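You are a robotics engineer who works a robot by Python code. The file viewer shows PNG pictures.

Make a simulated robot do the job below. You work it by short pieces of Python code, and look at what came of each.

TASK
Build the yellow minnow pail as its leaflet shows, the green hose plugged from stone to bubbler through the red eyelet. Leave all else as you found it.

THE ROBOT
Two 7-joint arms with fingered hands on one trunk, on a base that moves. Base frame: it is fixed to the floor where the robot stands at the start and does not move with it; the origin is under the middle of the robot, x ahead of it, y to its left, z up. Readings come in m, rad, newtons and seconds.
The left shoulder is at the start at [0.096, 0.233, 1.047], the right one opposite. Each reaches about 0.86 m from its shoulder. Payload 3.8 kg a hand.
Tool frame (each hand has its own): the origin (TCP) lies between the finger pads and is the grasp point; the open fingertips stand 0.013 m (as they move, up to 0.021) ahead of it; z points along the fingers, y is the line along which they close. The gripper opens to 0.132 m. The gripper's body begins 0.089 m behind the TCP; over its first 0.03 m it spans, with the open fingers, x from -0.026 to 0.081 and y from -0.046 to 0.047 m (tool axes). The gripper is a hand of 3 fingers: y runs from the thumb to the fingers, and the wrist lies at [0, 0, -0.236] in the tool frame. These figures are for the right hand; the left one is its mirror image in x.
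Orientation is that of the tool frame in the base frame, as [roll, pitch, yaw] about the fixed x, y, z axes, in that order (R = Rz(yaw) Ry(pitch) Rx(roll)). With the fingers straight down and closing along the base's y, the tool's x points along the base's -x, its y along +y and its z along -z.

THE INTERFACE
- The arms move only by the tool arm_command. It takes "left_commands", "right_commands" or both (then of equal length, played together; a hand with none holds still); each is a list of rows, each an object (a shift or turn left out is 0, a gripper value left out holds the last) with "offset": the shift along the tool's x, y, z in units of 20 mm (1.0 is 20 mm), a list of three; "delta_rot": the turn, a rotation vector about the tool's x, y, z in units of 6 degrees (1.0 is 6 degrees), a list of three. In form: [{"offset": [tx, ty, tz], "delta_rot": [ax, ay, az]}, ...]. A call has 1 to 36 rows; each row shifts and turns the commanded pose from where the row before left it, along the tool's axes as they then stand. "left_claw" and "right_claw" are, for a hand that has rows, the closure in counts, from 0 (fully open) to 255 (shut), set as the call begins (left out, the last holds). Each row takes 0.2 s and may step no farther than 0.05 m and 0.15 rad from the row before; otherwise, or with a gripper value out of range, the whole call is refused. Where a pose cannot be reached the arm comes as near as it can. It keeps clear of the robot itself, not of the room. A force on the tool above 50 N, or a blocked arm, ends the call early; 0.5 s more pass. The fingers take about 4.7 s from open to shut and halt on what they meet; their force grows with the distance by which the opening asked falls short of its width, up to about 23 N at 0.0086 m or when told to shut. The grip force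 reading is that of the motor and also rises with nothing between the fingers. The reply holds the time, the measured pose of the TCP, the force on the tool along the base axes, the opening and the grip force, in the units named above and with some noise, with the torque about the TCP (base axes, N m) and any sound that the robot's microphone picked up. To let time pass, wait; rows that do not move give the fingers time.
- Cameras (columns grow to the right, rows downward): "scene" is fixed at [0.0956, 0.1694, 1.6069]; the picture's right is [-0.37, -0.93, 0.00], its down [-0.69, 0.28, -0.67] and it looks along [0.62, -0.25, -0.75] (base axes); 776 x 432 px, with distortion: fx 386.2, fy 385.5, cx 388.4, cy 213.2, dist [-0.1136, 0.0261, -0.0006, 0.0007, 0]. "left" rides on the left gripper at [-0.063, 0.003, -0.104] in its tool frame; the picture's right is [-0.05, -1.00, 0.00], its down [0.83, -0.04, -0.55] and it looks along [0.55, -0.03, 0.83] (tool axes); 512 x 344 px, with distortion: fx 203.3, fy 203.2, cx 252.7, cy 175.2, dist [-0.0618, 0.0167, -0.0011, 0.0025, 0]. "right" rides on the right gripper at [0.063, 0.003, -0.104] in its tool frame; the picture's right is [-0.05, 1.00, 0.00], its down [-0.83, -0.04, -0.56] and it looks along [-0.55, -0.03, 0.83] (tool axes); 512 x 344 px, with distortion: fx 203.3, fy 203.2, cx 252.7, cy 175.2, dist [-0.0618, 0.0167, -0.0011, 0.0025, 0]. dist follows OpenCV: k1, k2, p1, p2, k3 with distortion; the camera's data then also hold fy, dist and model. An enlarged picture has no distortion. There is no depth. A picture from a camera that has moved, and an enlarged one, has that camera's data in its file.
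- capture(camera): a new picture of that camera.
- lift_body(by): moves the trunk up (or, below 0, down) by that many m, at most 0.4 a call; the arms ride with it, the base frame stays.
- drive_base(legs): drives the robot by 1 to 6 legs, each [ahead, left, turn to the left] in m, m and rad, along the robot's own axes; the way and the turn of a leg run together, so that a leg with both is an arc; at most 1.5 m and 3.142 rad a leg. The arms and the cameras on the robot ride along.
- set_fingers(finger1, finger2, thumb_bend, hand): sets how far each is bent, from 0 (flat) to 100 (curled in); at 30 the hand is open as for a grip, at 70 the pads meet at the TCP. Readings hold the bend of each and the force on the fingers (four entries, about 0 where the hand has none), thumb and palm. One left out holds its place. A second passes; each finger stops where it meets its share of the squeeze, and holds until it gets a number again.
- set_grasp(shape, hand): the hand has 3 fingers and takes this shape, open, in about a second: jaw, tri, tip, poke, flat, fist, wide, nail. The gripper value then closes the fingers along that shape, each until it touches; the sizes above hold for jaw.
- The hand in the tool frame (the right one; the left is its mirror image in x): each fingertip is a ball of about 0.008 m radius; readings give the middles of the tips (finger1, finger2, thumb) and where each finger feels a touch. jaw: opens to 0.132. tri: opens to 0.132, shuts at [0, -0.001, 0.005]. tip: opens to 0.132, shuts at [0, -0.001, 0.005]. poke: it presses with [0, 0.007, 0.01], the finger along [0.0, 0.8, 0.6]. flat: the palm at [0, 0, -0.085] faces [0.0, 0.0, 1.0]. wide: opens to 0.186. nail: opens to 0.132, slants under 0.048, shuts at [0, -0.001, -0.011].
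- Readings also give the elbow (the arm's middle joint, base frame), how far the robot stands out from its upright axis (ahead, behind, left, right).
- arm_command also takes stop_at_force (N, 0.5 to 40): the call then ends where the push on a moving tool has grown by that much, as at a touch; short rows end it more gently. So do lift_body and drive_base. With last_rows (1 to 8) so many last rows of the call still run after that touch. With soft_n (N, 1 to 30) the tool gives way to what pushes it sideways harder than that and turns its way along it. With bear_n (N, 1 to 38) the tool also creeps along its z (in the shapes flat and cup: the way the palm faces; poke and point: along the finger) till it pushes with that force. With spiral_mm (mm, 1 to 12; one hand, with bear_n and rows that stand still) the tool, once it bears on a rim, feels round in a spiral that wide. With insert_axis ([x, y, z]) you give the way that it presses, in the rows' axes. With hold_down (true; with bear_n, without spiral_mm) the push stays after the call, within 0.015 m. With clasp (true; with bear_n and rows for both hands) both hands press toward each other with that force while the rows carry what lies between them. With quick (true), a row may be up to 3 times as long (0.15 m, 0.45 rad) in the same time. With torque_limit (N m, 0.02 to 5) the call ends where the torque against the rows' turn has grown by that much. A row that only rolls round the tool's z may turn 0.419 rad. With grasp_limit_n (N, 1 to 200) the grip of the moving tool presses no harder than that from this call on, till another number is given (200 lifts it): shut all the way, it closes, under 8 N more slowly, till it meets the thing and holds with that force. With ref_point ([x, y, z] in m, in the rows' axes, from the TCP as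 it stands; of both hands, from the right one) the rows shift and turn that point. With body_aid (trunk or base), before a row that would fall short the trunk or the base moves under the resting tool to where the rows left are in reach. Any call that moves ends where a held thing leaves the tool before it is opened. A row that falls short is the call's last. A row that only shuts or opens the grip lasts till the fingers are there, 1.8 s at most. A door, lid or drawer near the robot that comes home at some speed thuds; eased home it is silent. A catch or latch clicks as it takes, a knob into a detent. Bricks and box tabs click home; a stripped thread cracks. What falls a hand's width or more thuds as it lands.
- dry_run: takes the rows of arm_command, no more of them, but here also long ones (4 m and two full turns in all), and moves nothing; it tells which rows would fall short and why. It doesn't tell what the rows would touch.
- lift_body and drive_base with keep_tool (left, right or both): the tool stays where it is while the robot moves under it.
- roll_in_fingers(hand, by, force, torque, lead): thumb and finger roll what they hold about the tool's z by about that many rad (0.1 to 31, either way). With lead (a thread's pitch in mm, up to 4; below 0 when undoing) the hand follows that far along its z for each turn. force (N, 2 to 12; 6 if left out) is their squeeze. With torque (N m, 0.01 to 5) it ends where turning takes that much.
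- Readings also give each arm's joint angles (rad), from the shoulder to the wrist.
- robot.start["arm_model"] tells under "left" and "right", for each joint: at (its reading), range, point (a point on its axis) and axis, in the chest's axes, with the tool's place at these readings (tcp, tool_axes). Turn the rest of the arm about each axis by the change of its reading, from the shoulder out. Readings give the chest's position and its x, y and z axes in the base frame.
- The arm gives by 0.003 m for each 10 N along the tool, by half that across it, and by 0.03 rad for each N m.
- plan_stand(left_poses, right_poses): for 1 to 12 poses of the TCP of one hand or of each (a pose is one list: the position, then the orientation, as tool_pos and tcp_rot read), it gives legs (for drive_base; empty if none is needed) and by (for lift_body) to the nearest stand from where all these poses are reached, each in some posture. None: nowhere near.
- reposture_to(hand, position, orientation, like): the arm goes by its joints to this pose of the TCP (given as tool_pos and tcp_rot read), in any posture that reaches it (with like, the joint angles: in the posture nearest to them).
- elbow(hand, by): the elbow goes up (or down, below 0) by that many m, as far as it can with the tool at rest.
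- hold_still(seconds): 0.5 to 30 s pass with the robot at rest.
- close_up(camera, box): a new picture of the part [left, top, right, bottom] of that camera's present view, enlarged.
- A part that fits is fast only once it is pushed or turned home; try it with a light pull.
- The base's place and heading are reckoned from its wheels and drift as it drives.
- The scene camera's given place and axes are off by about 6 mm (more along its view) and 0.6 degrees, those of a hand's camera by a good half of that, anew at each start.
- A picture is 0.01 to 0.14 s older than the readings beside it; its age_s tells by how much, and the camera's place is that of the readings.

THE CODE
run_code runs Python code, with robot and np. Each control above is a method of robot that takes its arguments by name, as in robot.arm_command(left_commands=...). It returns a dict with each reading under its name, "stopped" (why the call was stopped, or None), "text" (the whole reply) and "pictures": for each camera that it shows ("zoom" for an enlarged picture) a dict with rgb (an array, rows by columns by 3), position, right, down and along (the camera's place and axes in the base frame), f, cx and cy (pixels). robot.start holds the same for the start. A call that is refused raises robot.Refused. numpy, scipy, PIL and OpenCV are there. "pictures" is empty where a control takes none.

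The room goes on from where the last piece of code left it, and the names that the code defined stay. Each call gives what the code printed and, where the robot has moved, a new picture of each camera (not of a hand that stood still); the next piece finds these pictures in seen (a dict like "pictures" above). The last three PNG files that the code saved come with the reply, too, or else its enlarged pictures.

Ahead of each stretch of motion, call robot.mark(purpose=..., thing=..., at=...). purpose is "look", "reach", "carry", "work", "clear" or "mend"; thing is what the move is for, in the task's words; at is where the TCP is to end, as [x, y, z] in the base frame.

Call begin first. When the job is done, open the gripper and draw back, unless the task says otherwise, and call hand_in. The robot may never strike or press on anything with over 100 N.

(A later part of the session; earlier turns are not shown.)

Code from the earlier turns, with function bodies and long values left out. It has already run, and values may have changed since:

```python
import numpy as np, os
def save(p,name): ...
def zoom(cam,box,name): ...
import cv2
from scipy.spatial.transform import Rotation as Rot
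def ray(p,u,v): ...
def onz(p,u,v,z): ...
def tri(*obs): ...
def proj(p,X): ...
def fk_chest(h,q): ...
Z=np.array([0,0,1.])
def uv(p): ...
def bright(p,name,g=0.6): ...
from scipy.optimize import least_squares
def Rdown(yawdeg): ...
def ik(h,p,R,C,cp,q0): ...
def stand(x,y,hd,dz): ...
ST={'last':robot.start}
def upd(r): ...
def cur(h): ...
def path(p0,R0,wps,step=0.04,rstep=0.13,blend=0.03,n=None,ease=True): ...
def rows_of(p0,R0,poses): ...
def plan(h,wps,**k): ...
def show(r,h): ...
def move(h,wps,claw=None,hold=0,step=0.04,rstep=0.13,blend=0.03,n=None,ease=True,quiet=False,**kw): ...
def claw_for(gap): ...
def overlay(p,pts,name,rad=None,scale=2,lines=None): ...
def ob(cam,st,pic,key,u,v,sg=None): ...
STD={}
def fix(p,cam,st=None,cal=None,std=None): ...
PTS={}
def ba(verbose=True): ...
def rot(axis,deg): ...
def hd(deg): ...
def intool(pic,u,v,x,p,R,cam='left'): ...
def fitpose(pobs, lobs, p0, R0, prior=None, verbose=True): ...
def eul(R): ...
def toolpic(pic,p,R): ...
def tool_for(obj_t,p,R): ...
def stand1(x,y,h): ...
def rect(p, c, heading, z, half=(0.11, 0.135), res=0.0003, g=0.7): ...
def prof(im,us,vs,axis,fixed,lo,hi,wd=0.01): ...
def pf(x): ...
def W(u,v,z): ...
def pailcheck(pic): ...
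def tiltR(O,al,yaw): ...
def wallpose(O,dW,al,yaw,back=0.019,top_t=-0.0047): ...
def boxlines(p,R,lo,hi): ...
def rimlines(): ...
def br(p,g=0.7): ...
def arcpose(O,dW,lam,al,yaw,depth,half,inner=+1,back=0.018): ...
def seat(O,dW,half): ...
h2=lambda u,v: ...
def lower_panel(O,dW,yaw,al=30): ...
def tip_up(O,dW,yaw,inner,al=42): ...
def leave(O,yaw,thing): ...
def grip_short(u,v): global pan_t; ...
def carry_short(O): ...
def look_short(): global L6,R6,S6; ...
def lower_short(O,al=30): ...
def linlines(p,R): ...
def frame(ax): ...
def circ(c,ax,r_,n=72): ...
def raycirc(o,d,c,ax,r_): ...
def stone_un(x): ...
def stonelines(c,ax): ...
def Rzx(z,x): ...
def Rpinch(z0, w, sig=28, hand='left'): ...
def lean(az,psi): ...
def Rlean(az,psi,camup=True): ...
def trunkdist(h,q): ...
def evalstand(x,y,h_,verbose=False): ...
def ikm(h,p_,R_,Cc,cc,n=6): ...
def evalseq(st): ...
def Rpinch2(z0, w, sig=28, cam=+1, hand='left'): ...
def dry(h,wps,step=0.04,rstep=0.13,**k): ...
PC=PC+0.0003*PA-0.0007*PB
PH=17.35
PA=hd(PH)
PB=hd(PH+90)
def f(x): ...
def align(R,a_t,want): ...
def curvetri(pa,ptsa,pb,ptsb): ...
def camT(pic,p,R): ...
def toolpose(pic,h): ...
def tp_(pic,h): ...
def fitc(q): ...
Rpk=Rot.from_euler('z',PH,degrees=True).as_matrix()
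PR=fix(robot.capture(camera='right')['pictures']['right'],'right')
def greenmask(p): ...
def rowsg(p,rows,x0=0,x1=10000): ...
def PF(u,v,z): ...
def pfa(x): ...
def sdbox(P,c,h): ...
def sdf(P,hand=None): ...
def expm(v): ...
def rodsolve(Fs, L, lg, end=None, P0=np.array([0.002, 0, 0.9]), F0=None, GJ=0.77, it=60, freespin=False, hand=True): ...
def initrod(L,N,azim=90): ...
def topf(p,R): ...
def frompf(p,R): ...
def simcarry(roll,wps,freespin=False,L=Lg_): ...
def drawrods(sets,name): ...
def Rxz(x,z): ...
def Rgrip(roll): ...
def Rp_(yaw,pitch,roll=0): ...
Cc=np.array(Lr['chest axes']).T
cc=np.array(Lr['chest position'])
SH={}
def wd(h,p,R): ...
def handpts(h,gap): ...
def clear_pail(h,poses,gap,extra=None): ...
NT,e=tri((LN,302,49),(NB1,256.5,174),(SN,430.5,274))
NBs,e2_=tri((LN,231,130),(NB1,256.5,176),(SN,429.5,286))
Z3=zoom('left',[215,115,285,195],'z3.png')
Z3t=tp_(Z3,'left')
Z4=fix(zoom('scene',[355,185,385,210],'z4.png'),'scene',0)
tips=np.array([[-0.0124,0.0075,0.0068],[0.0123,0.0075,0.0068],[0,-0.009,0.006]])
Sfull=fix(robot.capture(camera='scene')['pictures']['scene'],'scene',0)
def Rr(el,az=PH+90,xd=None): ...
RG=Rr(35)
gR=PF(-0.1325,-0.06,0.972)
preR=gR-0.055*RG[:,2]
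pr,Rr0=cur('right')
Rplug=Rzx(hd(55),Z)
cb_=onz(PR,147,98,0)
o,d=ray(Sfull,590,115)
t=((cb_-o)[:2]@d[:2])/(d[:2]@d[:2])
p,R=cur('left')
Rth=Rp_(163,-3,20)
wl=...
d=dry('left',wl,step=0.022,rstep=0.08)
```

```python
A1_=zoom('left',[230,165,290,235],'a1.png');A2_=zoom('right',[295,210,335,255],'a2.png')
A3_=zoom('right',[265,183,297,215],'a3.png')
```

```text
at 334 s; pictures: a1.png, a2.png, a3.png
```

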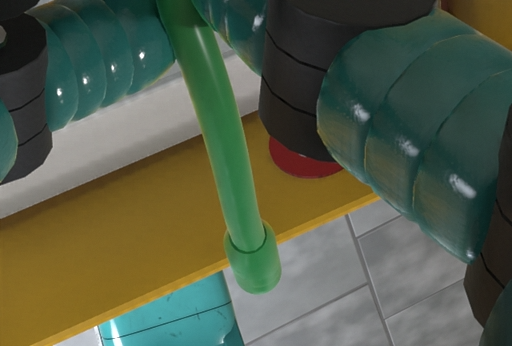

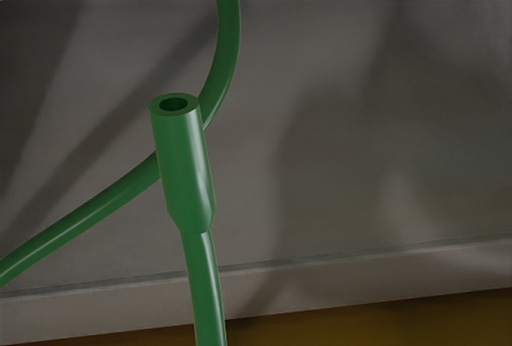

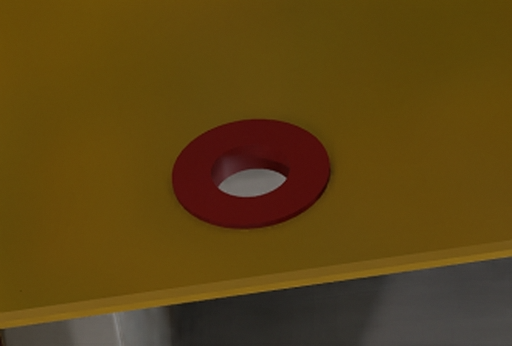

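```python
a1,a2,a3=fix(A1_,'left'),fix(A2_,'right'),fix(A3_,'right')
M,e=tri((a1,258,273),(a2,174,104));E_,e2_=tri((a1,247,236),(a2,196,234))
p,R=cur('left');ds=(M-E_);print(pfa(M),e,pfa(E_),e2_,np.linalg.norm(ds));ds/=np.linalg.norm(ds)
print('dir pf',Rpk.T@ds,'tool',(M-p)@R,(E_-p)@R,ds@R)
def onu(pic,u,v,uu):
    o,d=ray(pic,u,v);return o+d*((PC+uu*PA-o)@PA)/(d@PA)
for nm,px in dict(c=(251,173),l=(172,178),r=(330,168),hl=(212,175),hr=(289,170),ht=(250,147),hb=(252,197)).items(): print(nm,pfa(onu(a3,*px,-0.090)))
print('inner',pfa(onu(a1,306,150,-0.084)))
overlay(a1,[PF(-0.084,-0.06,0.9743)],'o.png',scale=2,lines=[[PF(-0.084,-0.06+0.0135*np.cos(t),0.9743+0.0135*np.sin(t)) for t in np.linspace(0,2*np.pi,30)]])
```

```text
[-0.0679 -0.0306  1.0124] [0.0006, 0.0006] [-0.042  -0.0296  1.023 ] [0.0005, 0.0005] 0.02800244528678113
dir pf [-0.9247 -0.035  -0.3792] tool [ 0.0862 -0.0158  0.0358] [ 0.0623 -0.0118  0.0217] [ 0.8514 -0.1453  0.5039]
c [-0.09   -0.0583  0.9761]
l [-0.09   -0.0697  0.9747]
r [-0.09   -0.0471  0.9774]
hl [-0.09   -0.0639  0.9753]
hr [-0.09   -0.0529  0.9766]
ht [-0.09   -0.0578  0.9703]
hb [-0.09   -0.0588  0.9812]
inner [-0.084  -0.0565  0.9732]
at 334 s; pictures: o.png
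```

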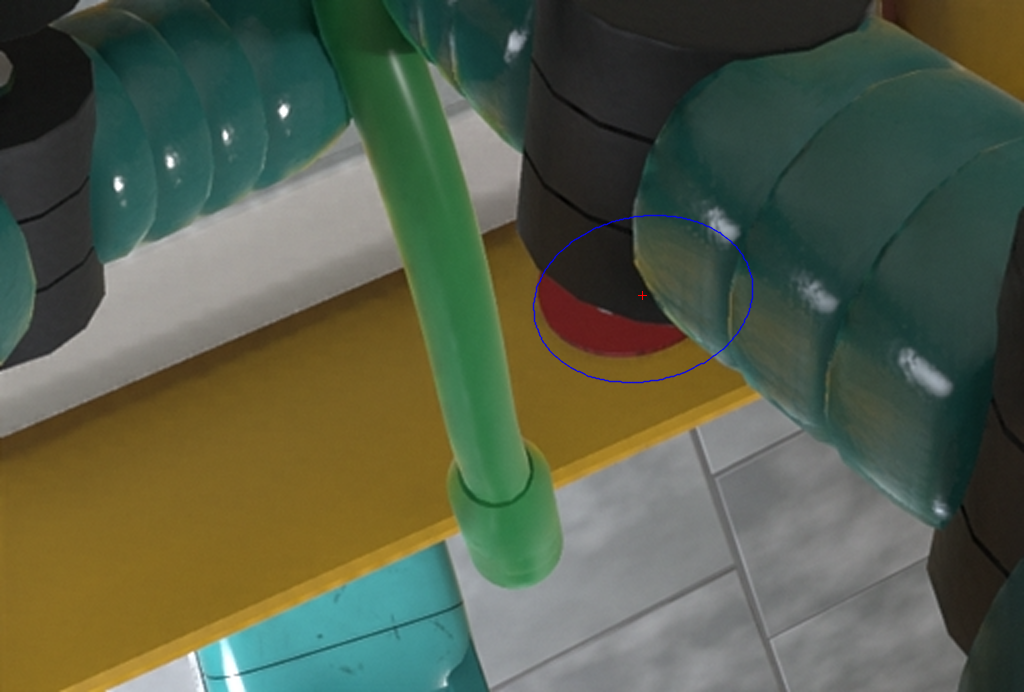

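```python
p,R=cur('left');Mt=(M-p)@R;dst=ds@R
print(wd('left',p,R),ST['last']['chest position'])
EYI=PF(-0.0845,-0.058,0.9750)
for pit,ro in((-8,20),(-12,20),(-12,28),(-16,28),(-16,35),(-20,35)):
    Rq=Rpk@Rp_(163,pit,ro);
    # gravity droop stays in the vertical plane
    Rq0=Rpk@Rp_(163,pit,20)
    q=EYI+0.012*PA+0.003*Z-Rq0@Mt
    print(pit,ro,pfa(q),wd('left',q,Rq),Rpk.T@Rq0@dst,clear_pail('left',[(q,Rq)],0.0));dry('left',[(q,Rq)],step=0.015)
```

```text
0.61 [0.2742, -0.3303, 1.1384]
-8 20 [ 0.0208 -0.0582  0.994 ] 0.633 [-0.953  -0.0316 -0.3012] [0.028]
left hand would fall short: row 4 (row 4: the arm is stretched; short by 0.01 m and 0.017 rad; the last pose is in reach with the trunk moved by -0.05 m; with body_aid the robot looks for a place from which the rows are in reach)
left fingertips at the last pose, as now bent (base frame): [[0.877, -0.299, 0.983], [0.853, -0.298, 0.986], [0.866, -0.313, 0.991]]
-12 20 [ 0.0217 -0.0584  0.9877] 0.648 [-0.971  -0.0261 -0.2376] [0.023]
left hand would fall short: row 3, 4, 5 (row 3: the arm is stretched; short by 0.012 m and 0.035 rad; no clear posture reaches the last pose from here; it does with the base 0.1 m ahead and 0.0 to the left; it does with the tool turned by [0.035, -0.489, 0.175] rad about the base axes; with body_aid the robot looks for a place from which the rows are in reach)
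left fingertips at the last pose, as now bent (base frame): [[0.877, -0.299, 0.976], [0.853, -0.298, 0.98], [0.866, -0.314, 0.985]]
-12 28 [ 0.0217 -0.0584  0.9877] 0.639 [-0.971  -0.0261 -0.2376] [0.024]
left hand would fall short: row 3, 4, 5 (row 3: the arm is stretched; short by 0.004 m and 0.017 rad; the last pose is in reach with the trunk moved by -0.05 m; with body_aid the robot looks for a place from which the rows are in reach)
left fingertips at the last pose, as now bent (base frame): [[0.877, -0.3, 0.975], [0.853, -0.299, 0.98], [0.867, -0.314, 0.986]]
-16 28 [ 0.0221 -0.0586  0.9814] 0.653 [-0.9847 -0.0219 -0.1727] [0.019]
left hand would fall short: row 3, 4, 5, 6 (row 3: the arm is stretched; short by 0.009 m and 0.035 rad; no clear posture reaches the last pose from here; it does with the base 0.1 m ahead and 0.0 to the left; it does with the tool turned by [0.07, -0.454, 0.244] rad about the base axes; with body_aid the robot looks for a place from which the rows are in reach)
left fingertips at the last pose, as now bent (base frame): [[0.876, -0.3, 0.968], [0.853, -0.299, 0.974], [0.867, -0.314, 0.98]]
-16 35 [ 0.0221 -0.0586  0.9814] 0.645 [-0.9847 -0.0219 -0.1727] [0.018]
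left hand would fall short: row 3, 4, 5, 6 (row 3: the arm is stretched; short by 0.003 m and 0.017 rad; the last pose is in reach with the trunk moved by -0.1 m; with body_aid the robot looks for a place from which the rows are in reach)
left fingertips at the last pose, as now bent (base frame): [[0.876, -0.301, 0.968], [0.853, -0.3, 0.974], [0.868, -0.314, 0.981]]
-20 35 [ 0.0221 -0.0586  0.9751] 0.657 [-0.9941 -0.0191 -0.1071] [0.015]
left hand would fall short: row 3, 4, 5, 6 (row 3: the arm is stretched; short by 0.012 m and 0.07 rad; no clear posture reaches the last pose from here; it does with the base 0.1 m ahead and 0.0 to the left; it does with the tool turned by [0.105, -0.436, 0.279] rad about the base axes; with body_aid the robot looks for a place from which the rows are in reach)
left fingertips at the last pose, as now bent (base frame): [[0.875, -0.301, 0.961], [0.853, -0.301, 0.969], [0.868, -0.314, 0.975]]
at 334 s; pictures: scene
```

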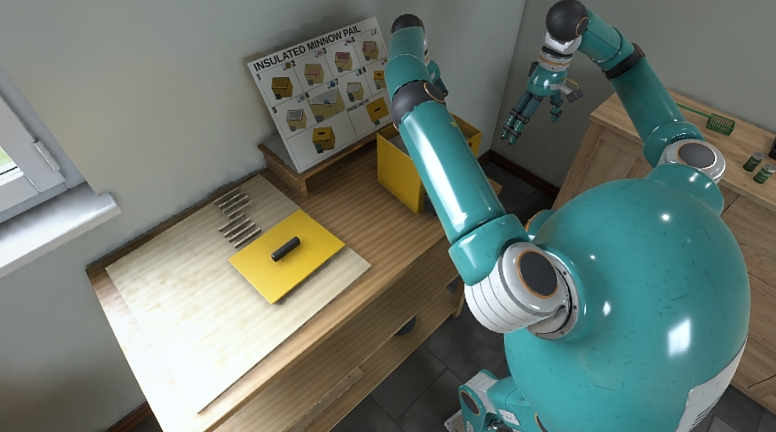

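```python
B0l=fix(robot.capture(camera='left')['pictures']['left'],'left')
r=upd(robot.drive_base(legs=[[0.025,0,-0.2]],keep_tool='left'));show(r,'both')
print(r['robot x, y, heading'])
def updSH():
    global Cc,cc
    Lr=ST['last'];Cc=np.array(Lr['chest axes']).T;cc=np.array(Lr['chest position'])
    for h in('left','right'): SH[h]=cc+Cc@fk_chest(h,Lr[h+'_joint angles'])[2][1]
updSH();print(SH,wd('left',*cur('left')))
B1l=fix(robot.capture(camera='left')['pictures']['left'],'left');B1r=fix(robot.capture(camera='right')['pictures']['right'],'right')
rim=boxlines(PC,Rpk,[-0.085,-0.110,0],[0.085,0.110,0])[:1]+boxlines(PC,Rpk,[-0.088,-0.113,0],[0.088,0.113,0])[:1]
overlay(B1l,[EYI],'o1.png',scale=2,lines=rim);overlay(B1r,[PF(-0.09,-0.0583,0.9761),NT],'o2.png',scale=2,lines=rim)
```

```text
t 336.0 stop: None
  left pos [ 0.8605 -0.2772  1.0365] rpy [-160.1   -2.8  180. ] F [-0.4, -0.4, 0.6] T [0.0, -0.01, -0.01] gap 0.0002 gf 3.6 ff [0.0, 0.0, 0.0, 0.0, 0.0, 0.0] bend [70.0, 70.0, 70.0] q [2.293, 0.876, -1.922, 1.251, -0.677, 1.206, -0.922]
  right pos [ 0.6272 -0.4653  1.1132] rpy [-179.9    0.1  177.9] F [0.1, 0.7, 0.2] T [0.03, 0.01, -0.01] gap 0.1319 gf 0.1 ff [0.1, 0.1, 0.0, 0.0, 0.0, 0.0] bend [30.0, 30.0, 30.0] q [1.852, 0.977, -0.71, 2.068, 2.016, -2.016, 0.072]
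[0.2804, -0.3298, -0.037]
{'left': array([ 0.3524, -0.0999,  1.1586]), 'right': array([ 0.337 , -0.5677,  1.1501])} 0.537
at 336 s; pictures: scene, right, o1.png, o2.png
```

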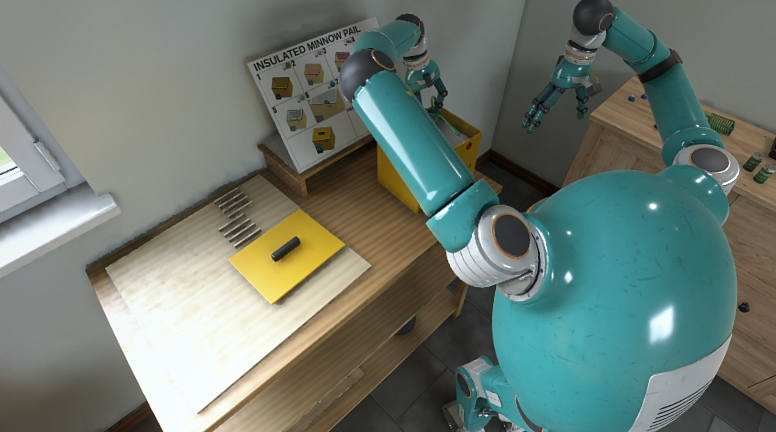

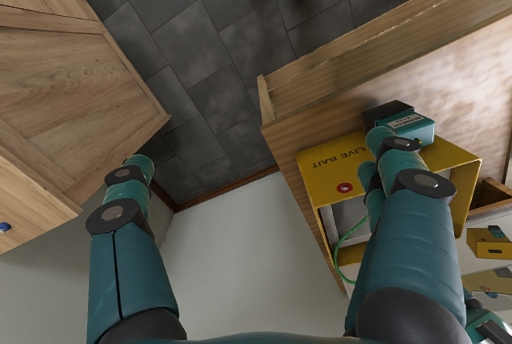

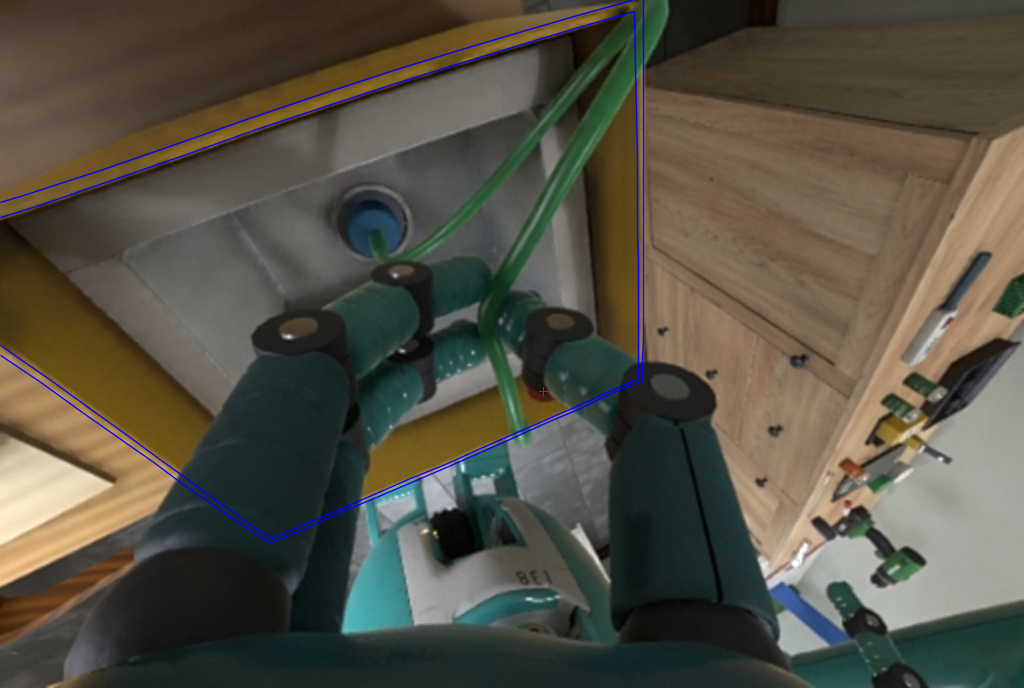

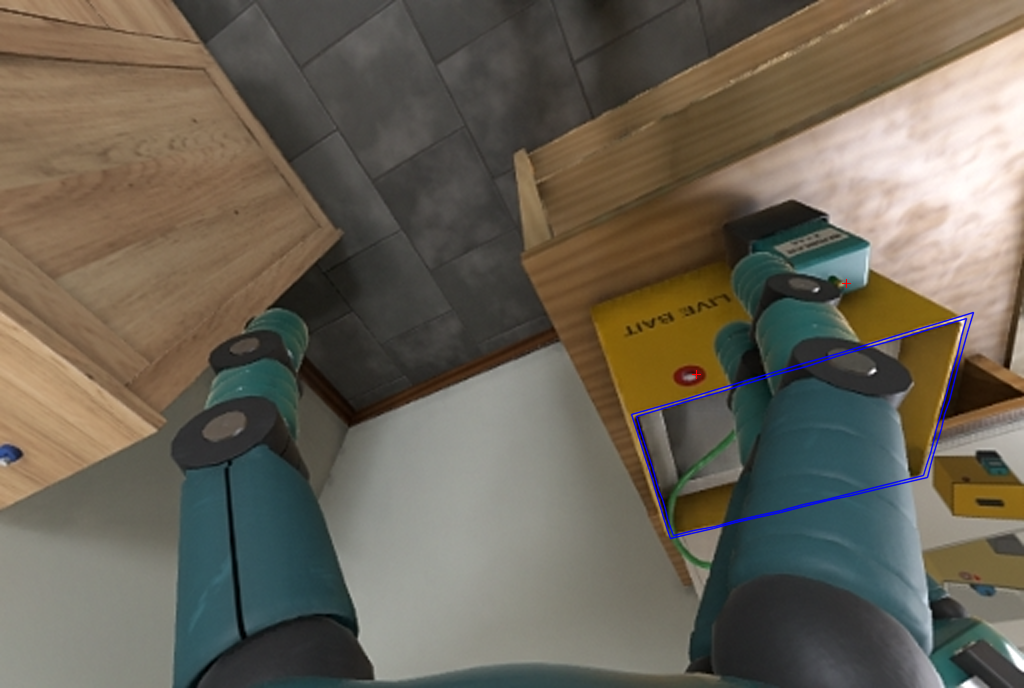

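```python
g0=cv2.cvtColor(B0l['rgb'],cv2.COLOR_RGB2GRAY);g1=cv2.cvtColor(B1l['rgb'],cv2.COLOR_RGB2GRAY)
feat=[((186,111),0.86),((63,127),0.958),((285,18),0.958),((318,4),0.995),((56,240),0.826),((263,54),0.958),((398,180),0.72),((387,215),0.6),((331,165),0.2),((355,186),0.4),((380,241),0.4),((425,235),0.85),((455,281),0.87)]
P0_=np.array([f[0] for f in feat],'f4')[:,None]
P1_,st_,er=cv2.calcOpticalFlowPyrLK(g0,g1,P0_,None,winSize=(15,15),maxLevel=2)
print((P1_-P0_)[:,0].round(2).tolist())
X0=np.array([onz(B0l,*f[0],f[1]) for f in feat])
def dT(x,X): return (X-PC)@Rot.from_euler('z',x[2]).as_matrix().T+PC+[x[0],x[1],0]
s_=least_squares(lambda x:(proj(B1l,dT(x,X0))-P1_[:,0]).ravel(),np.zeros(3),loss='soft_l1',f_scale=0.5);print(s_.x,s_.fun.round(1))
C1_=fix(zoom('right',[325,170,365,206],'c1.png'),'right');C2_=fix(zoom('right',[395,120,495,180],'c2.png'),'right')
C3_=zoom('scene',[420,90,490,160],'c3.png')
```

```text
[[0.8500000238418579, -0.23999999463558197], [2.309999942779541, -1.2999999523162842], [1.7699999809265137, 0.5], [0.5799999833106995, 1.159999966621399], [0.6600000262260437, -0.7400000095367432], [2.109999895095825, 0.17000000178813934], [0.17000000178813934, 0.4699999988079071], [0.05999999865889549, 0.5699999928474426], [0.05999999865889549, 0.5799999833106995], [0.15000000596046448, 0.38999998569488525], [0.10999999940395355, 0.5299999713897705], [0.11999999731779099, 0.6700000166893005], [-0.03999999910593033, 0.699999988079071]]
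[-0.0011 -0.0022 -0.0026] [ 0.3 -0.   0.8 -0.1 -0.9  0.1  0.  -0.3  0.3 -0.2 -1.  -0.  -0.1  0.1 -0.   0.1  0.1  0.  -0.1  0.2 -0.1  0.3 -0.1  0.   0.2  0.5]
at 336 s; pictures: c1.png, c2.png, c3.png
```

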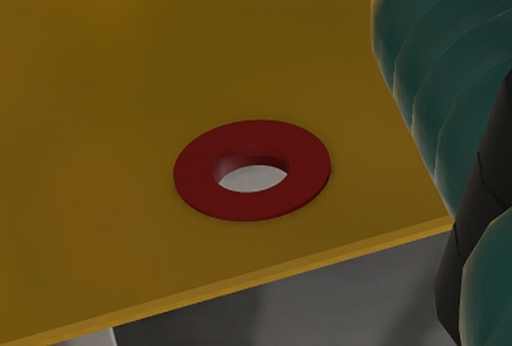

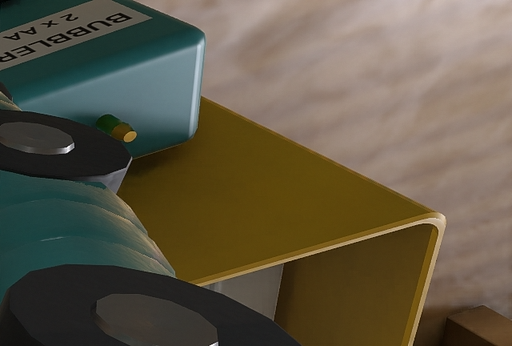

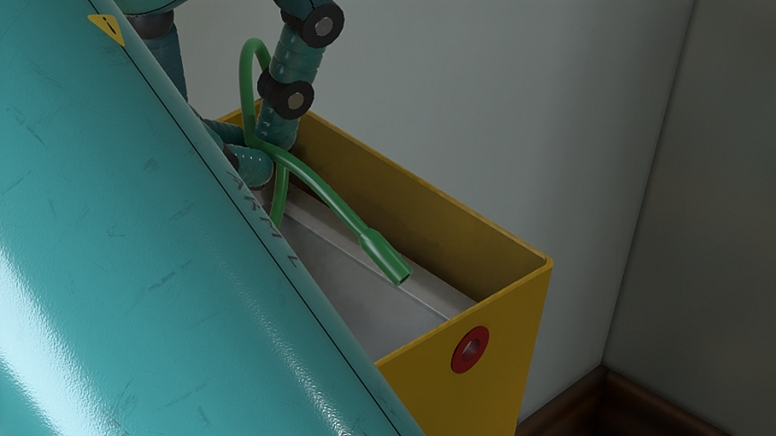

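```python
dx_=s_.x.copy()
NT=dT(dx_,NT);NBs=dT(dx_,NBs)
for k in PTS: PTS[k]=dT(dx_,PTS[k])
for k in list(STD):
    d=np.array(STD[k],float);t_=dT(dx_,np.array([d[0],d[1],0]));STD[k]=np.array([t_[0],t_[1],d[2]+dx_[2]])
PC=PC+[dx_[0],dx_[1],0];PH=PH+np.degrees(dx_[2]);PA=hd(PH);PB=hd(PH+90);Rpk=Rot.from_euler('z',PH,degrees=True).as_matrix()
c3=fix(C3_,'scene',0)
print(pfa(onu(C1_,252,170,-0.09)),pfa(onu(c3,470,350,-0.09)),[pfa(tri((C1_,252,170),(c3,470,350))[0]),tri((C1_,252,170),(c3,470,350))[1]],pfa(onz(C2_,131,137,0.9555)))
EYI=PF(-0.0845,-0.0585,0.9750)
Rq=Rpk@Rp_(163,-18,20)
q=EYI+0.016*PA+0.006*Z-Rq@Mt;print(pfa(q),Rpk.T@Rq@dst)
p,R=cur('left')
ps=path(p,R,[(q,Rq)],step=0.012,rstep=0.04);print([pfa(a+b@Mt).round(3).tolist() for a,b in ps],clear_pail('left',ps,0))
d=dry('left',[(q,Rq)],step=0.012,rstep=0.04)
if 'every row' in d['text']:
    r=move('left',[(q,Rq)],step=0.012,rstep=0.04,hold=2)
    A1_=zoom('left',[225,175,295,255],'a1.png');A2_=zoom('scene',[420,95,490,165],'a2.png');A3_=zoom('right',[310,165,390,285],'a3.png')
```

```text
[-0.09   -0.0616  0.9783] [-0.09   -0.0591  0.9751] [array([-0.088 , -0.0608,  0.9744]), [0.0012, 0.0012]] [-0.1099  0.0593  0.9555]
[ 0.0262 -0.0591  0.9812] [-0.9899 -0.0203 -0.14  ]
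[[-0.066, -0.032, 1.01], [-0.067, -0.036, 1.006], [-0.068, -0.04, 1.001], [-0.068, -0.044, 0.997], [-0.068, -0.048, 0.992], [-0.068, -0.052, 0.988], [-0.069, -0.056, 0.983], [-0.069, -0.058, 0.981]] [0.047, 0.043, 0.041, 0.037, 0.032, 0.026, 0.021, 0.018]
every row is in reach
left fingertips at the last pose, as now bent (base frame): [[0.878, -0.301, 0.969], [0.855, -0.3, 0.976], [0.869, -0.315, 0.979]]
t 338.3 stop: None
  left pos [ 0.8689 -0.3053  0.9799] rpy [-160.   -18.1  179.9] F [-0.5, 0.3, -0.2] T [0.02, 0.01, 0.04] gap 0.0002 gf 3.7 ff [0.0, 0.0, 0.0, 0.1, 0.0, 0.1] bend [70.0, 70.0, 70.0] q [2.087, 0.585, -1.864, 0.742, -0.553, 1.518, -1.025]
  > left joints allow a turn about the tool's z of: [2.094, -4.189]
at 338 s; pictures: scene, left, a1.png, a2.png, a3.png
```

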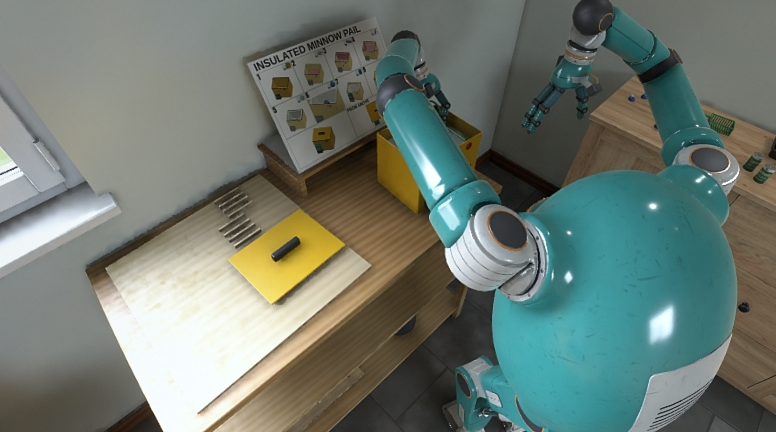

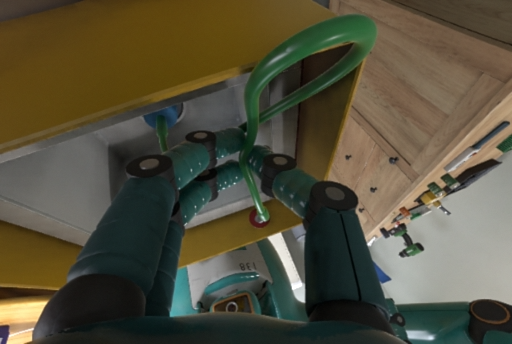

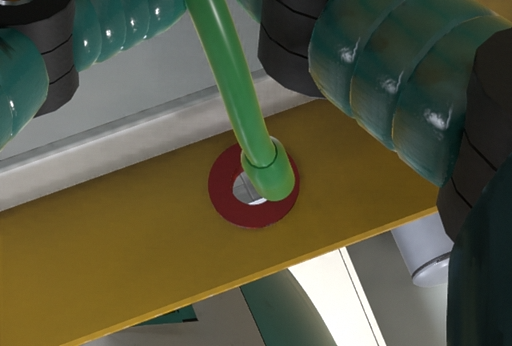

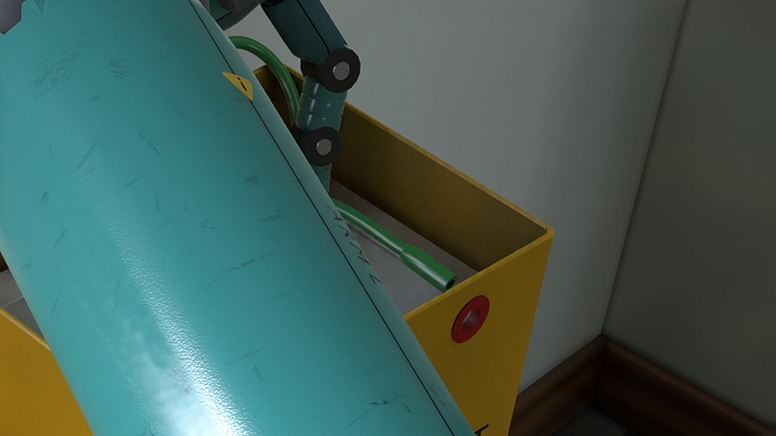

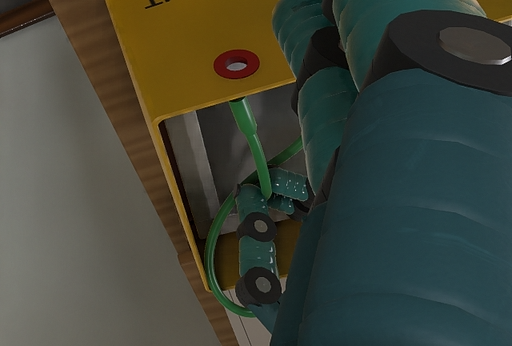

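```python
a1=fix(zoom('left',[240,197,280,233],'a1.png'),'left');a2=fix(zoom('scene',[448,125,482,155],'a2.png'),'scene',0);a3=fix(zoom('right',[325,178,365,220],'a3.png'),'right')
for a,n in((a1,'a1.png'),(a2,'a2.png'),(a3,'a3.png')): save(br(a,0.6),n)
```

```text
at 338 s; pictures: a1.png, a2.png, a3.png
```

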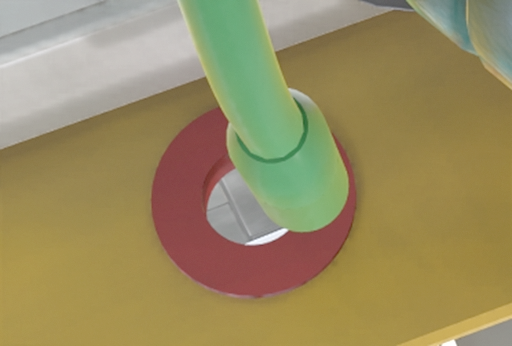

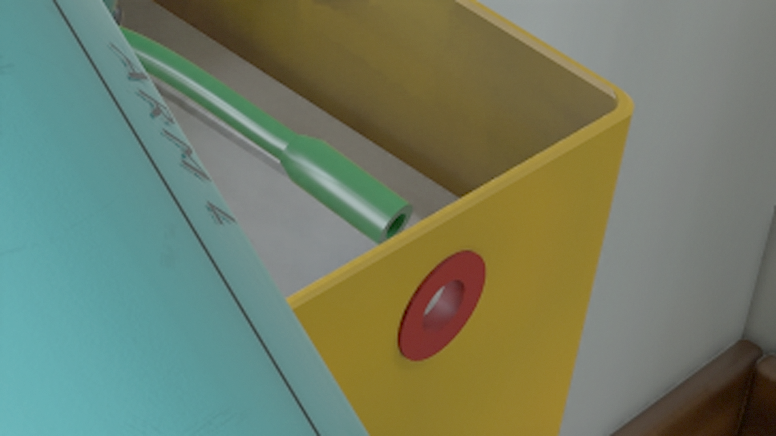

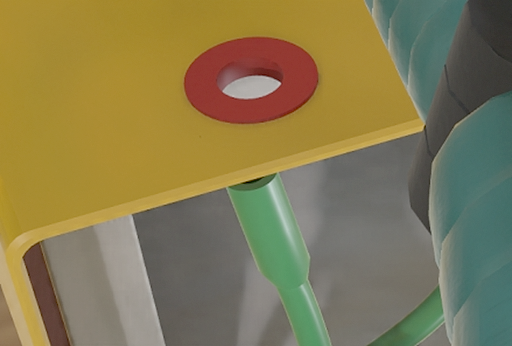

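```python
def tie(pic,px,X):
    o,d=ray(pic,*px);w=X-o;q=dict(pic);q['position']=o+(w-(w@d)*d);return q
EYI=PF(-0.084,-0.0590,0.9750);EYO=EYI-0.005*PA
print('left says',pfa(onu(a1,254,198,-0.084)))
t1,t2,t3=tie(a1,(254,198),EYI),tie(a2,(443,305),EYO),tie(a3,(251,80),EYO)
M,e=tri((t1,304,189),(t2,398,221),(t3,252,178));E_,e2_=tri((t1,268,126),(t2,288,153),(t3,293,280))
ds=M-E_;print('mouth-eye',Rpk.T@(M-EYI),e,e2_,np.linalg.norm(ds));ds/=np.linalg.norm(ds);print(Rpk.T@ds)
p,R=cur('left');sh_=t1['position']-a1['position'];Mt=(M-sh_-p)@R;dst=ds@R;print(Mt,dst,sh_,pfa(p))
```

```text
left says [-0.084  -0.059   0.9708]
mouth-eye [ 0.0127 -0.0049  0.0065] [0.0003, 0.0004, 0.0001] [0.0002, 0.0005, 0.0003] 0.02616849832544736
[-0.9862 -0.1159 -0.1179]
[ 0.0844 -0.0209  0.0392] [ 0.8253 -0.2458  0.5084] [-0.0014 -0.0005  0.0036] [ 0.0254 -0.0589  0.9799]
at 338 s; pictures: none, as the robot has not moved
```

```python
RG=Rr(35,PH+90);gR=PF(-0.134,-0.059,0.972);preR=gR-0.05*RG[:,2]
pr,Rr0=cur('right')
Rm_=Rzx(Rr0[:,2]+RG[:,2],PB)
wr=[((pr+preR)/2-0.02*PB-0.02*PA+0.005*Z,Rm_),(preR,RG)]
ps=path(pr,Rr0,wr,step=0.04,rstep=0.14);cpl=clear_pail('right',ps,0.06);print(cpl)
d=dry('right',wr,rstep=0.14)
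if 'every row' in d['text'] and min(cpl)>0.012:
    robot.mark(purpose='reach',thing='green hose',at=[float(x) for x in gR])
    upd(robot.set_grasp(shape='nail',hand='right'))
    r=move('right',wr,claw=claw_for(0.036),rstep=0.14)
    p,R=cur('left')
    Rq=Rot.from_rotvec(np.radians(-5)*Z).as_matrix()@Rot.from_rotvec(np.radians(1.5)*PB).as_matrix()@R
    q=(EYI-sh_)+0.005*PA+0.0005*Z-Rq@Mt;print(Rpk.T@Rq@dst,pfa(q))
    robot.mark(purpose='work',thing='green hose through the red eyelet',at=[float(x) for x in PF(-0.06,-0.059,0.975)])
    r=move('left',[(q,Rq)],n=5,hold=2)
    a1=fix(zoom('left',[240,197,280,233],'a1.png'),'left');save(br(a1,0.6),'a1.png')
    PRr=fix(robot.capture(camera='right')['pictures']['right'],'right');c_=proj(PRr,EYI+0.008*PA)[0];print(c_)
    bx=[int(c_[0]-35),int(max(0,c_[1]-35)),int(c_[0]+35),int(max(0,c_[1]-35)+70)]
    a3=fix(zoom('right',bx,'a3.png'),'right');save(br(a3,0.6),'a3.png')
```

```text
[0.163, 0.155, 0.146, 0.138, 0.13, 0.123, 0.116, 0.11, 0.104, 0.099, 0.092, 0.082, 0.072, 0.063, 0.055, 0.047, 0.041, 0.036, 0.032, 0.029, 0.026, 0.024, 0.022]
every row is in reach
right fingertips at the last pose, as now bent (base frame): [[0.752, -0.425, 0.937], [0.729, -0.432, 0.938], [0.716, -0.347, 1.06]]
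t 344.4 stop: None
  right pos [ 0.73   -0.3912  1.0013] rpy [-124.8    0.1   17.1] F [0.1, 0.7, 0.0] T [0.01, 0.01, -0.01] gap 0.0363 gf 0.0 ff [0.1, 0.1, 0.0, 0.1, 0.0, 0.0] bend [63.0, 63.0, 47.0] q [1.478, 1.107, -1.016, 1.71, 2.358, -1.143, 1.984]
  > right joints allow a turn about the tool's z of: [1.396, -5.236]
[-0.9953 -0.0312 -0.0921] [ 0.0178 -0.0622  0.9715]
t 346.1 stop: None
  left pos [ 0.8642 -0.3105  0.9733] rpy [-159.4  -19.4  175. ] F [0.7, 0.3, 0.3] T [0.01, -0.03, 0.01] gap 0.0002 gf 4.2 ff [0.1, 0.1, 0.0, 0.1, 0.0, 0.0] bend [70.0, 70.0, 70.0] q [2.063, 0.534, -1.848, 0.668, -0.559, 1.581, -1.103]
  > left joints allow a turn about the tool's z of: [1.92, -4.363]
[246.1135  54.8069]
at 346 s; pictures: scene, right, left, a1.png, a3.png
```

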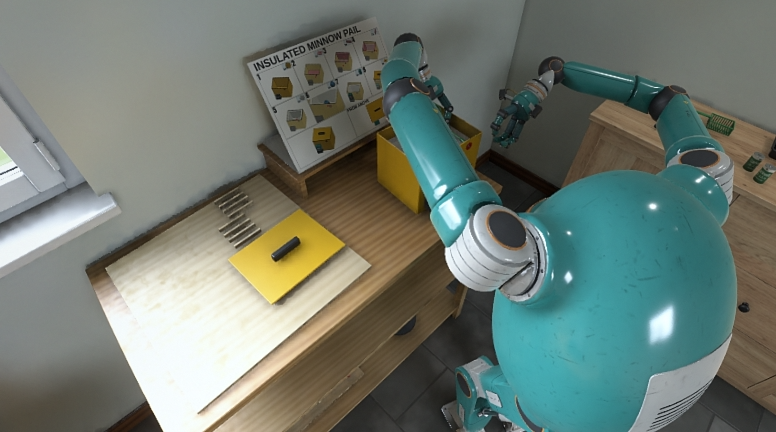

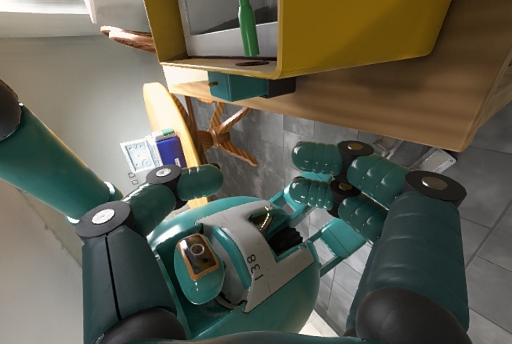

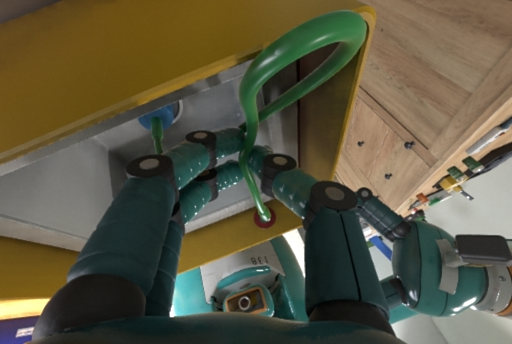

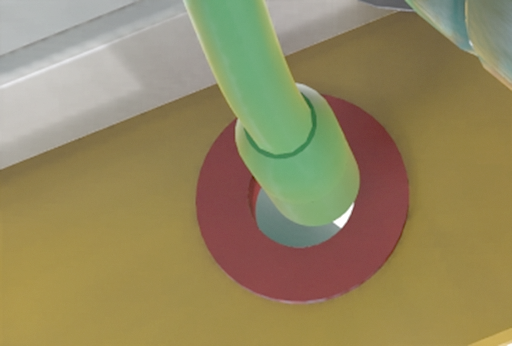

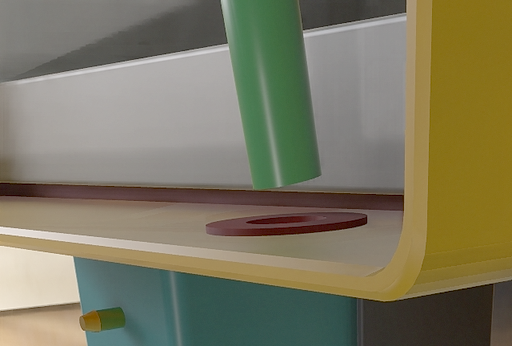

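```python
t1,t3=tie(a1,(302.5,197),EYI),tie(a3,(286.5,221),EYI)
M,e=tri((t1,315,182),(t3,286.5,182));print(Rpk.T@(M-EYI),e)
print('right says',pfa(tri((a1,302.5,197),(a3,286.5,221))[0]),tri((a1,302.5,197),(a3,286.5,221))[1])
res=curvetri(t1,[(279,122)],t3,[(286.5,182),(260,0),(253,-48)]);E_=res[0][0];ds=M-E_;print(np.linalg.norm(ds),res[0][1]);ds/=np.linalg.norm(ds);print(Rpk.T@ds)
def ring(c,ax,rad,n=30):
    F=Rxz(ax,Z if abs(ax[2])<0.9 else PA);return [c+rad*(np.cos(t)*F[:,1]+np.sin(t)*F[:,2]) for t in np.linspace(0,2*np.pi,n)]
Ls=[ring(EYI,PA,0.0113),ring(EYI,PA,0.0056),ring(M,ds,0.0047),ring(E_,ds,0.0033)]
overlay(br(t1,0.6),[M,EYI],'o1.png',scale=2,lines=Ls);overlay(br(t3,0.6),[M,EYI],'o2.png',scale=2,lines=Ls)
```

```text
[ 0.0049 -0.0018  0.0009] [0.0001, 0.0001]
right says [-0.0818 -0.0588  0.9725] [0.0019, 0.0019]
0.023987426690765423 [0.0002, 0.0002]
[-0.9939 -0.0399 -0.1025]
at 346 s; pictures: o1.png, o2.png
```

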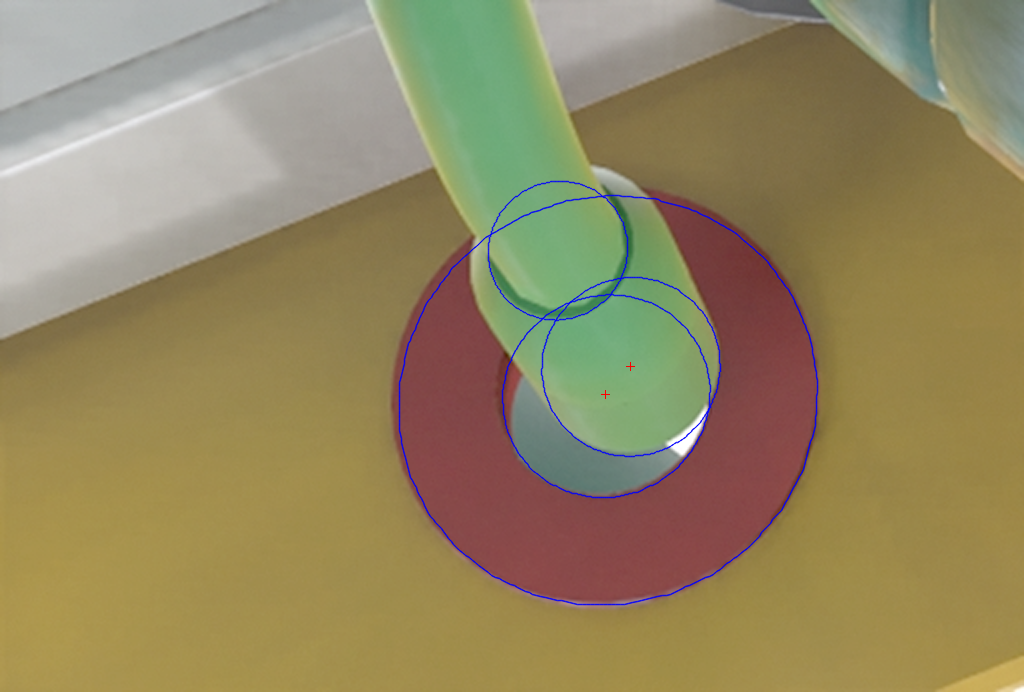

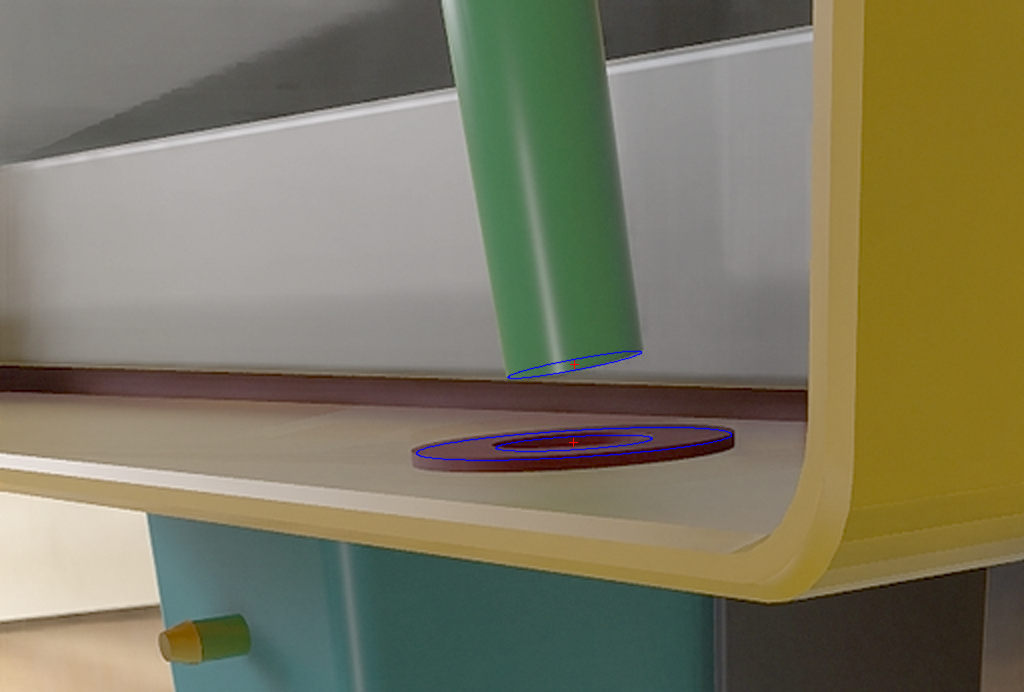

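```python
p,R=cur('left')
q1=p+Rpk@np.array([-0.003,0.0018,-0.0008]);q2=q1+Rpk@np.array([-0.010,0,-0.0008])
r=move('left',[(q1,R),(q2,R)],step=0.002,blend=0.0005,hold=1,stop_at_force=3)
a1=fix(zoom('left',[235,185,290,240],'a1.png'),'left');save(br(a1,0.6),'a1.png')
a3=fix(zoom('right',[205,5,295,100],'a3.png'),'right');save(br(a3,0.6),'a3.png')
a2=fix(zoom('scene',[440,115,490,160],'a2.png'),'scene',0);save(br(a2,0.6),'a2.png')
```

```text
t 348.1 stop: None
  left pos [ 0.8489 -0.3138  0.9696] rpy [-159.4  -19.4  175. ] F [-0.4, 0.3, -0.4] T [0.0, -0.02, 0.03] gap 0.0002 gf 4.0 ff [0.0, 0.0, 0.0, 0.0, 0.0, 0.1] bend [70.0, 70.0, 70.0] q [2.08, 0.59, -1.848, 0.81, -0.562, 1.513, -1.054]
  > left joints allow a turn about the tool's z of: [2.094, -4.363]
at 348 s; pictures: scene, left, a1.png, a3.png, a2.png
```

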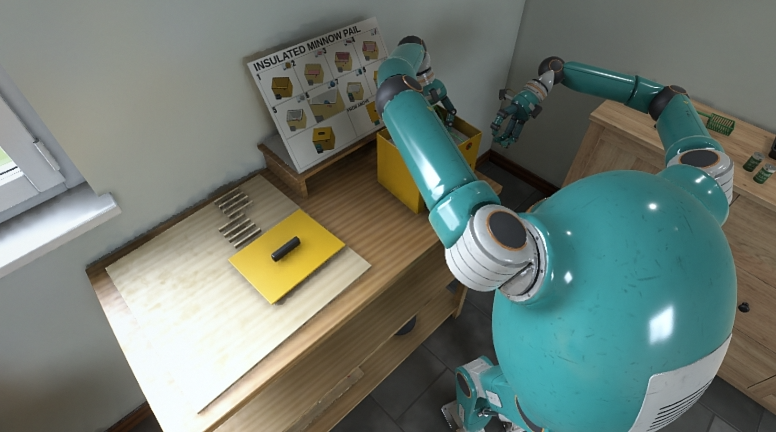

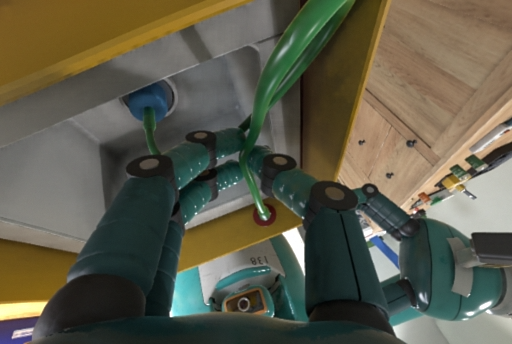

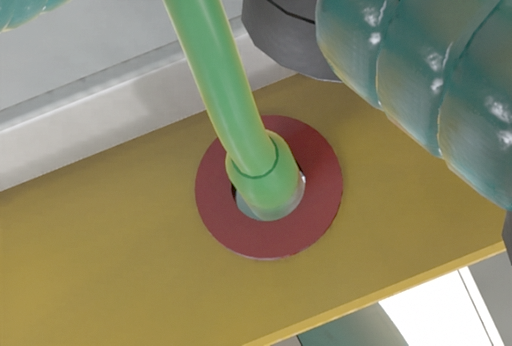

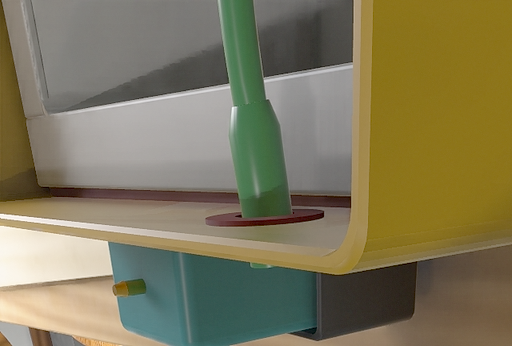

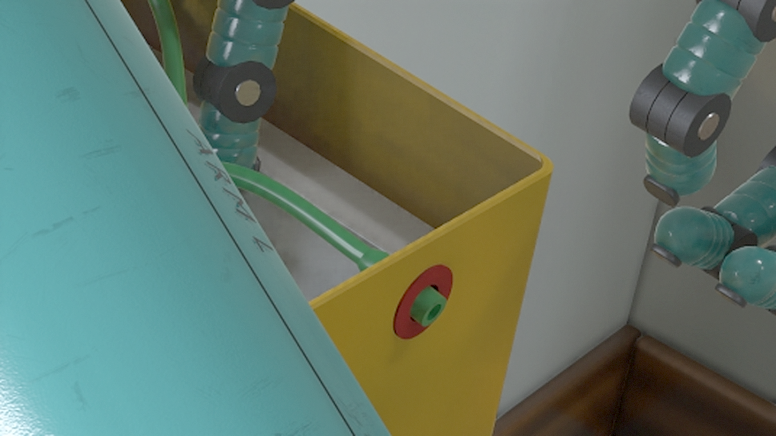

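```python
p,R=cur('left');print(pfa(p))
Rq=Rpk@Rp_(160,-15,16)
hp_=np.array([0.027,-0.0065,0.010]);off=Rpk.T@Rq@hp_;print(off)
q=PF(-0.056,-0.059-off[1],0.978)
q1=p+Rpk@np.array([-0.024,-0.0005,-0.001])
wl=[(q1,R),(q,Rq)]
ps=path(p,R,wl,step=0.005,rstep=0.03,blend=0.005);print(clear_pail('left',ps,0),[pfa(x).round(4).tolist() for x in q+tips@Rq.T])
r=move('left',wl,step=0.005,rstep=0.03,blend=0.005,hold=1,stop_at_force=3)
print(pfa(cur('left')[0]))
a3=fix(zoom('right',[180,50,330,200],'a3.png'),'right');save(br(a3,0.7),'a3.png')
a2=fix(zoom('scene',[440,115,510,175],'a2.png'),'scene',0);save(br(a2,0.6),'a2.png')
```

```text
[ 0.0038 -0.0611  0.9696]
[-0.0295  0.0012 -0.0006]
[0.01, 0.01, 0.01, 0.01, 0.01, 0.01, 0.01, 0.011, 0.008, 0.004, 0.003, 0.003, 0.004, 0.005] [[-0.045, -0.0585, 0.9665], [-0.0674, -0.0503, 0.9729], [-0.0603, -0.0695, 0.9748]]
t 351.3 stop: None
  left pos [ 0.7926 -0.3294  0.98  ] rpy [-164.   -15.   177.3] F [-1.0, 1.1, -0.5] T [0.02, 0.03, -0.01] gap 0.0002 gf 3.2 ff [0.1, 0.0, 0.0, 0.0, 0.0, 0.0] bend [70.0, 70.0, 70.0] q [2.236, 0.73, -1.918, 1.295, -0.618, 1.248, -0.824]
  > left joints allow a turn about the tool's z of: [2.443, -4.189]
[-0.0546 -0.0594  0.98  ]
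at 351 s; pictures: scene, left, a3.png, a2.png
```

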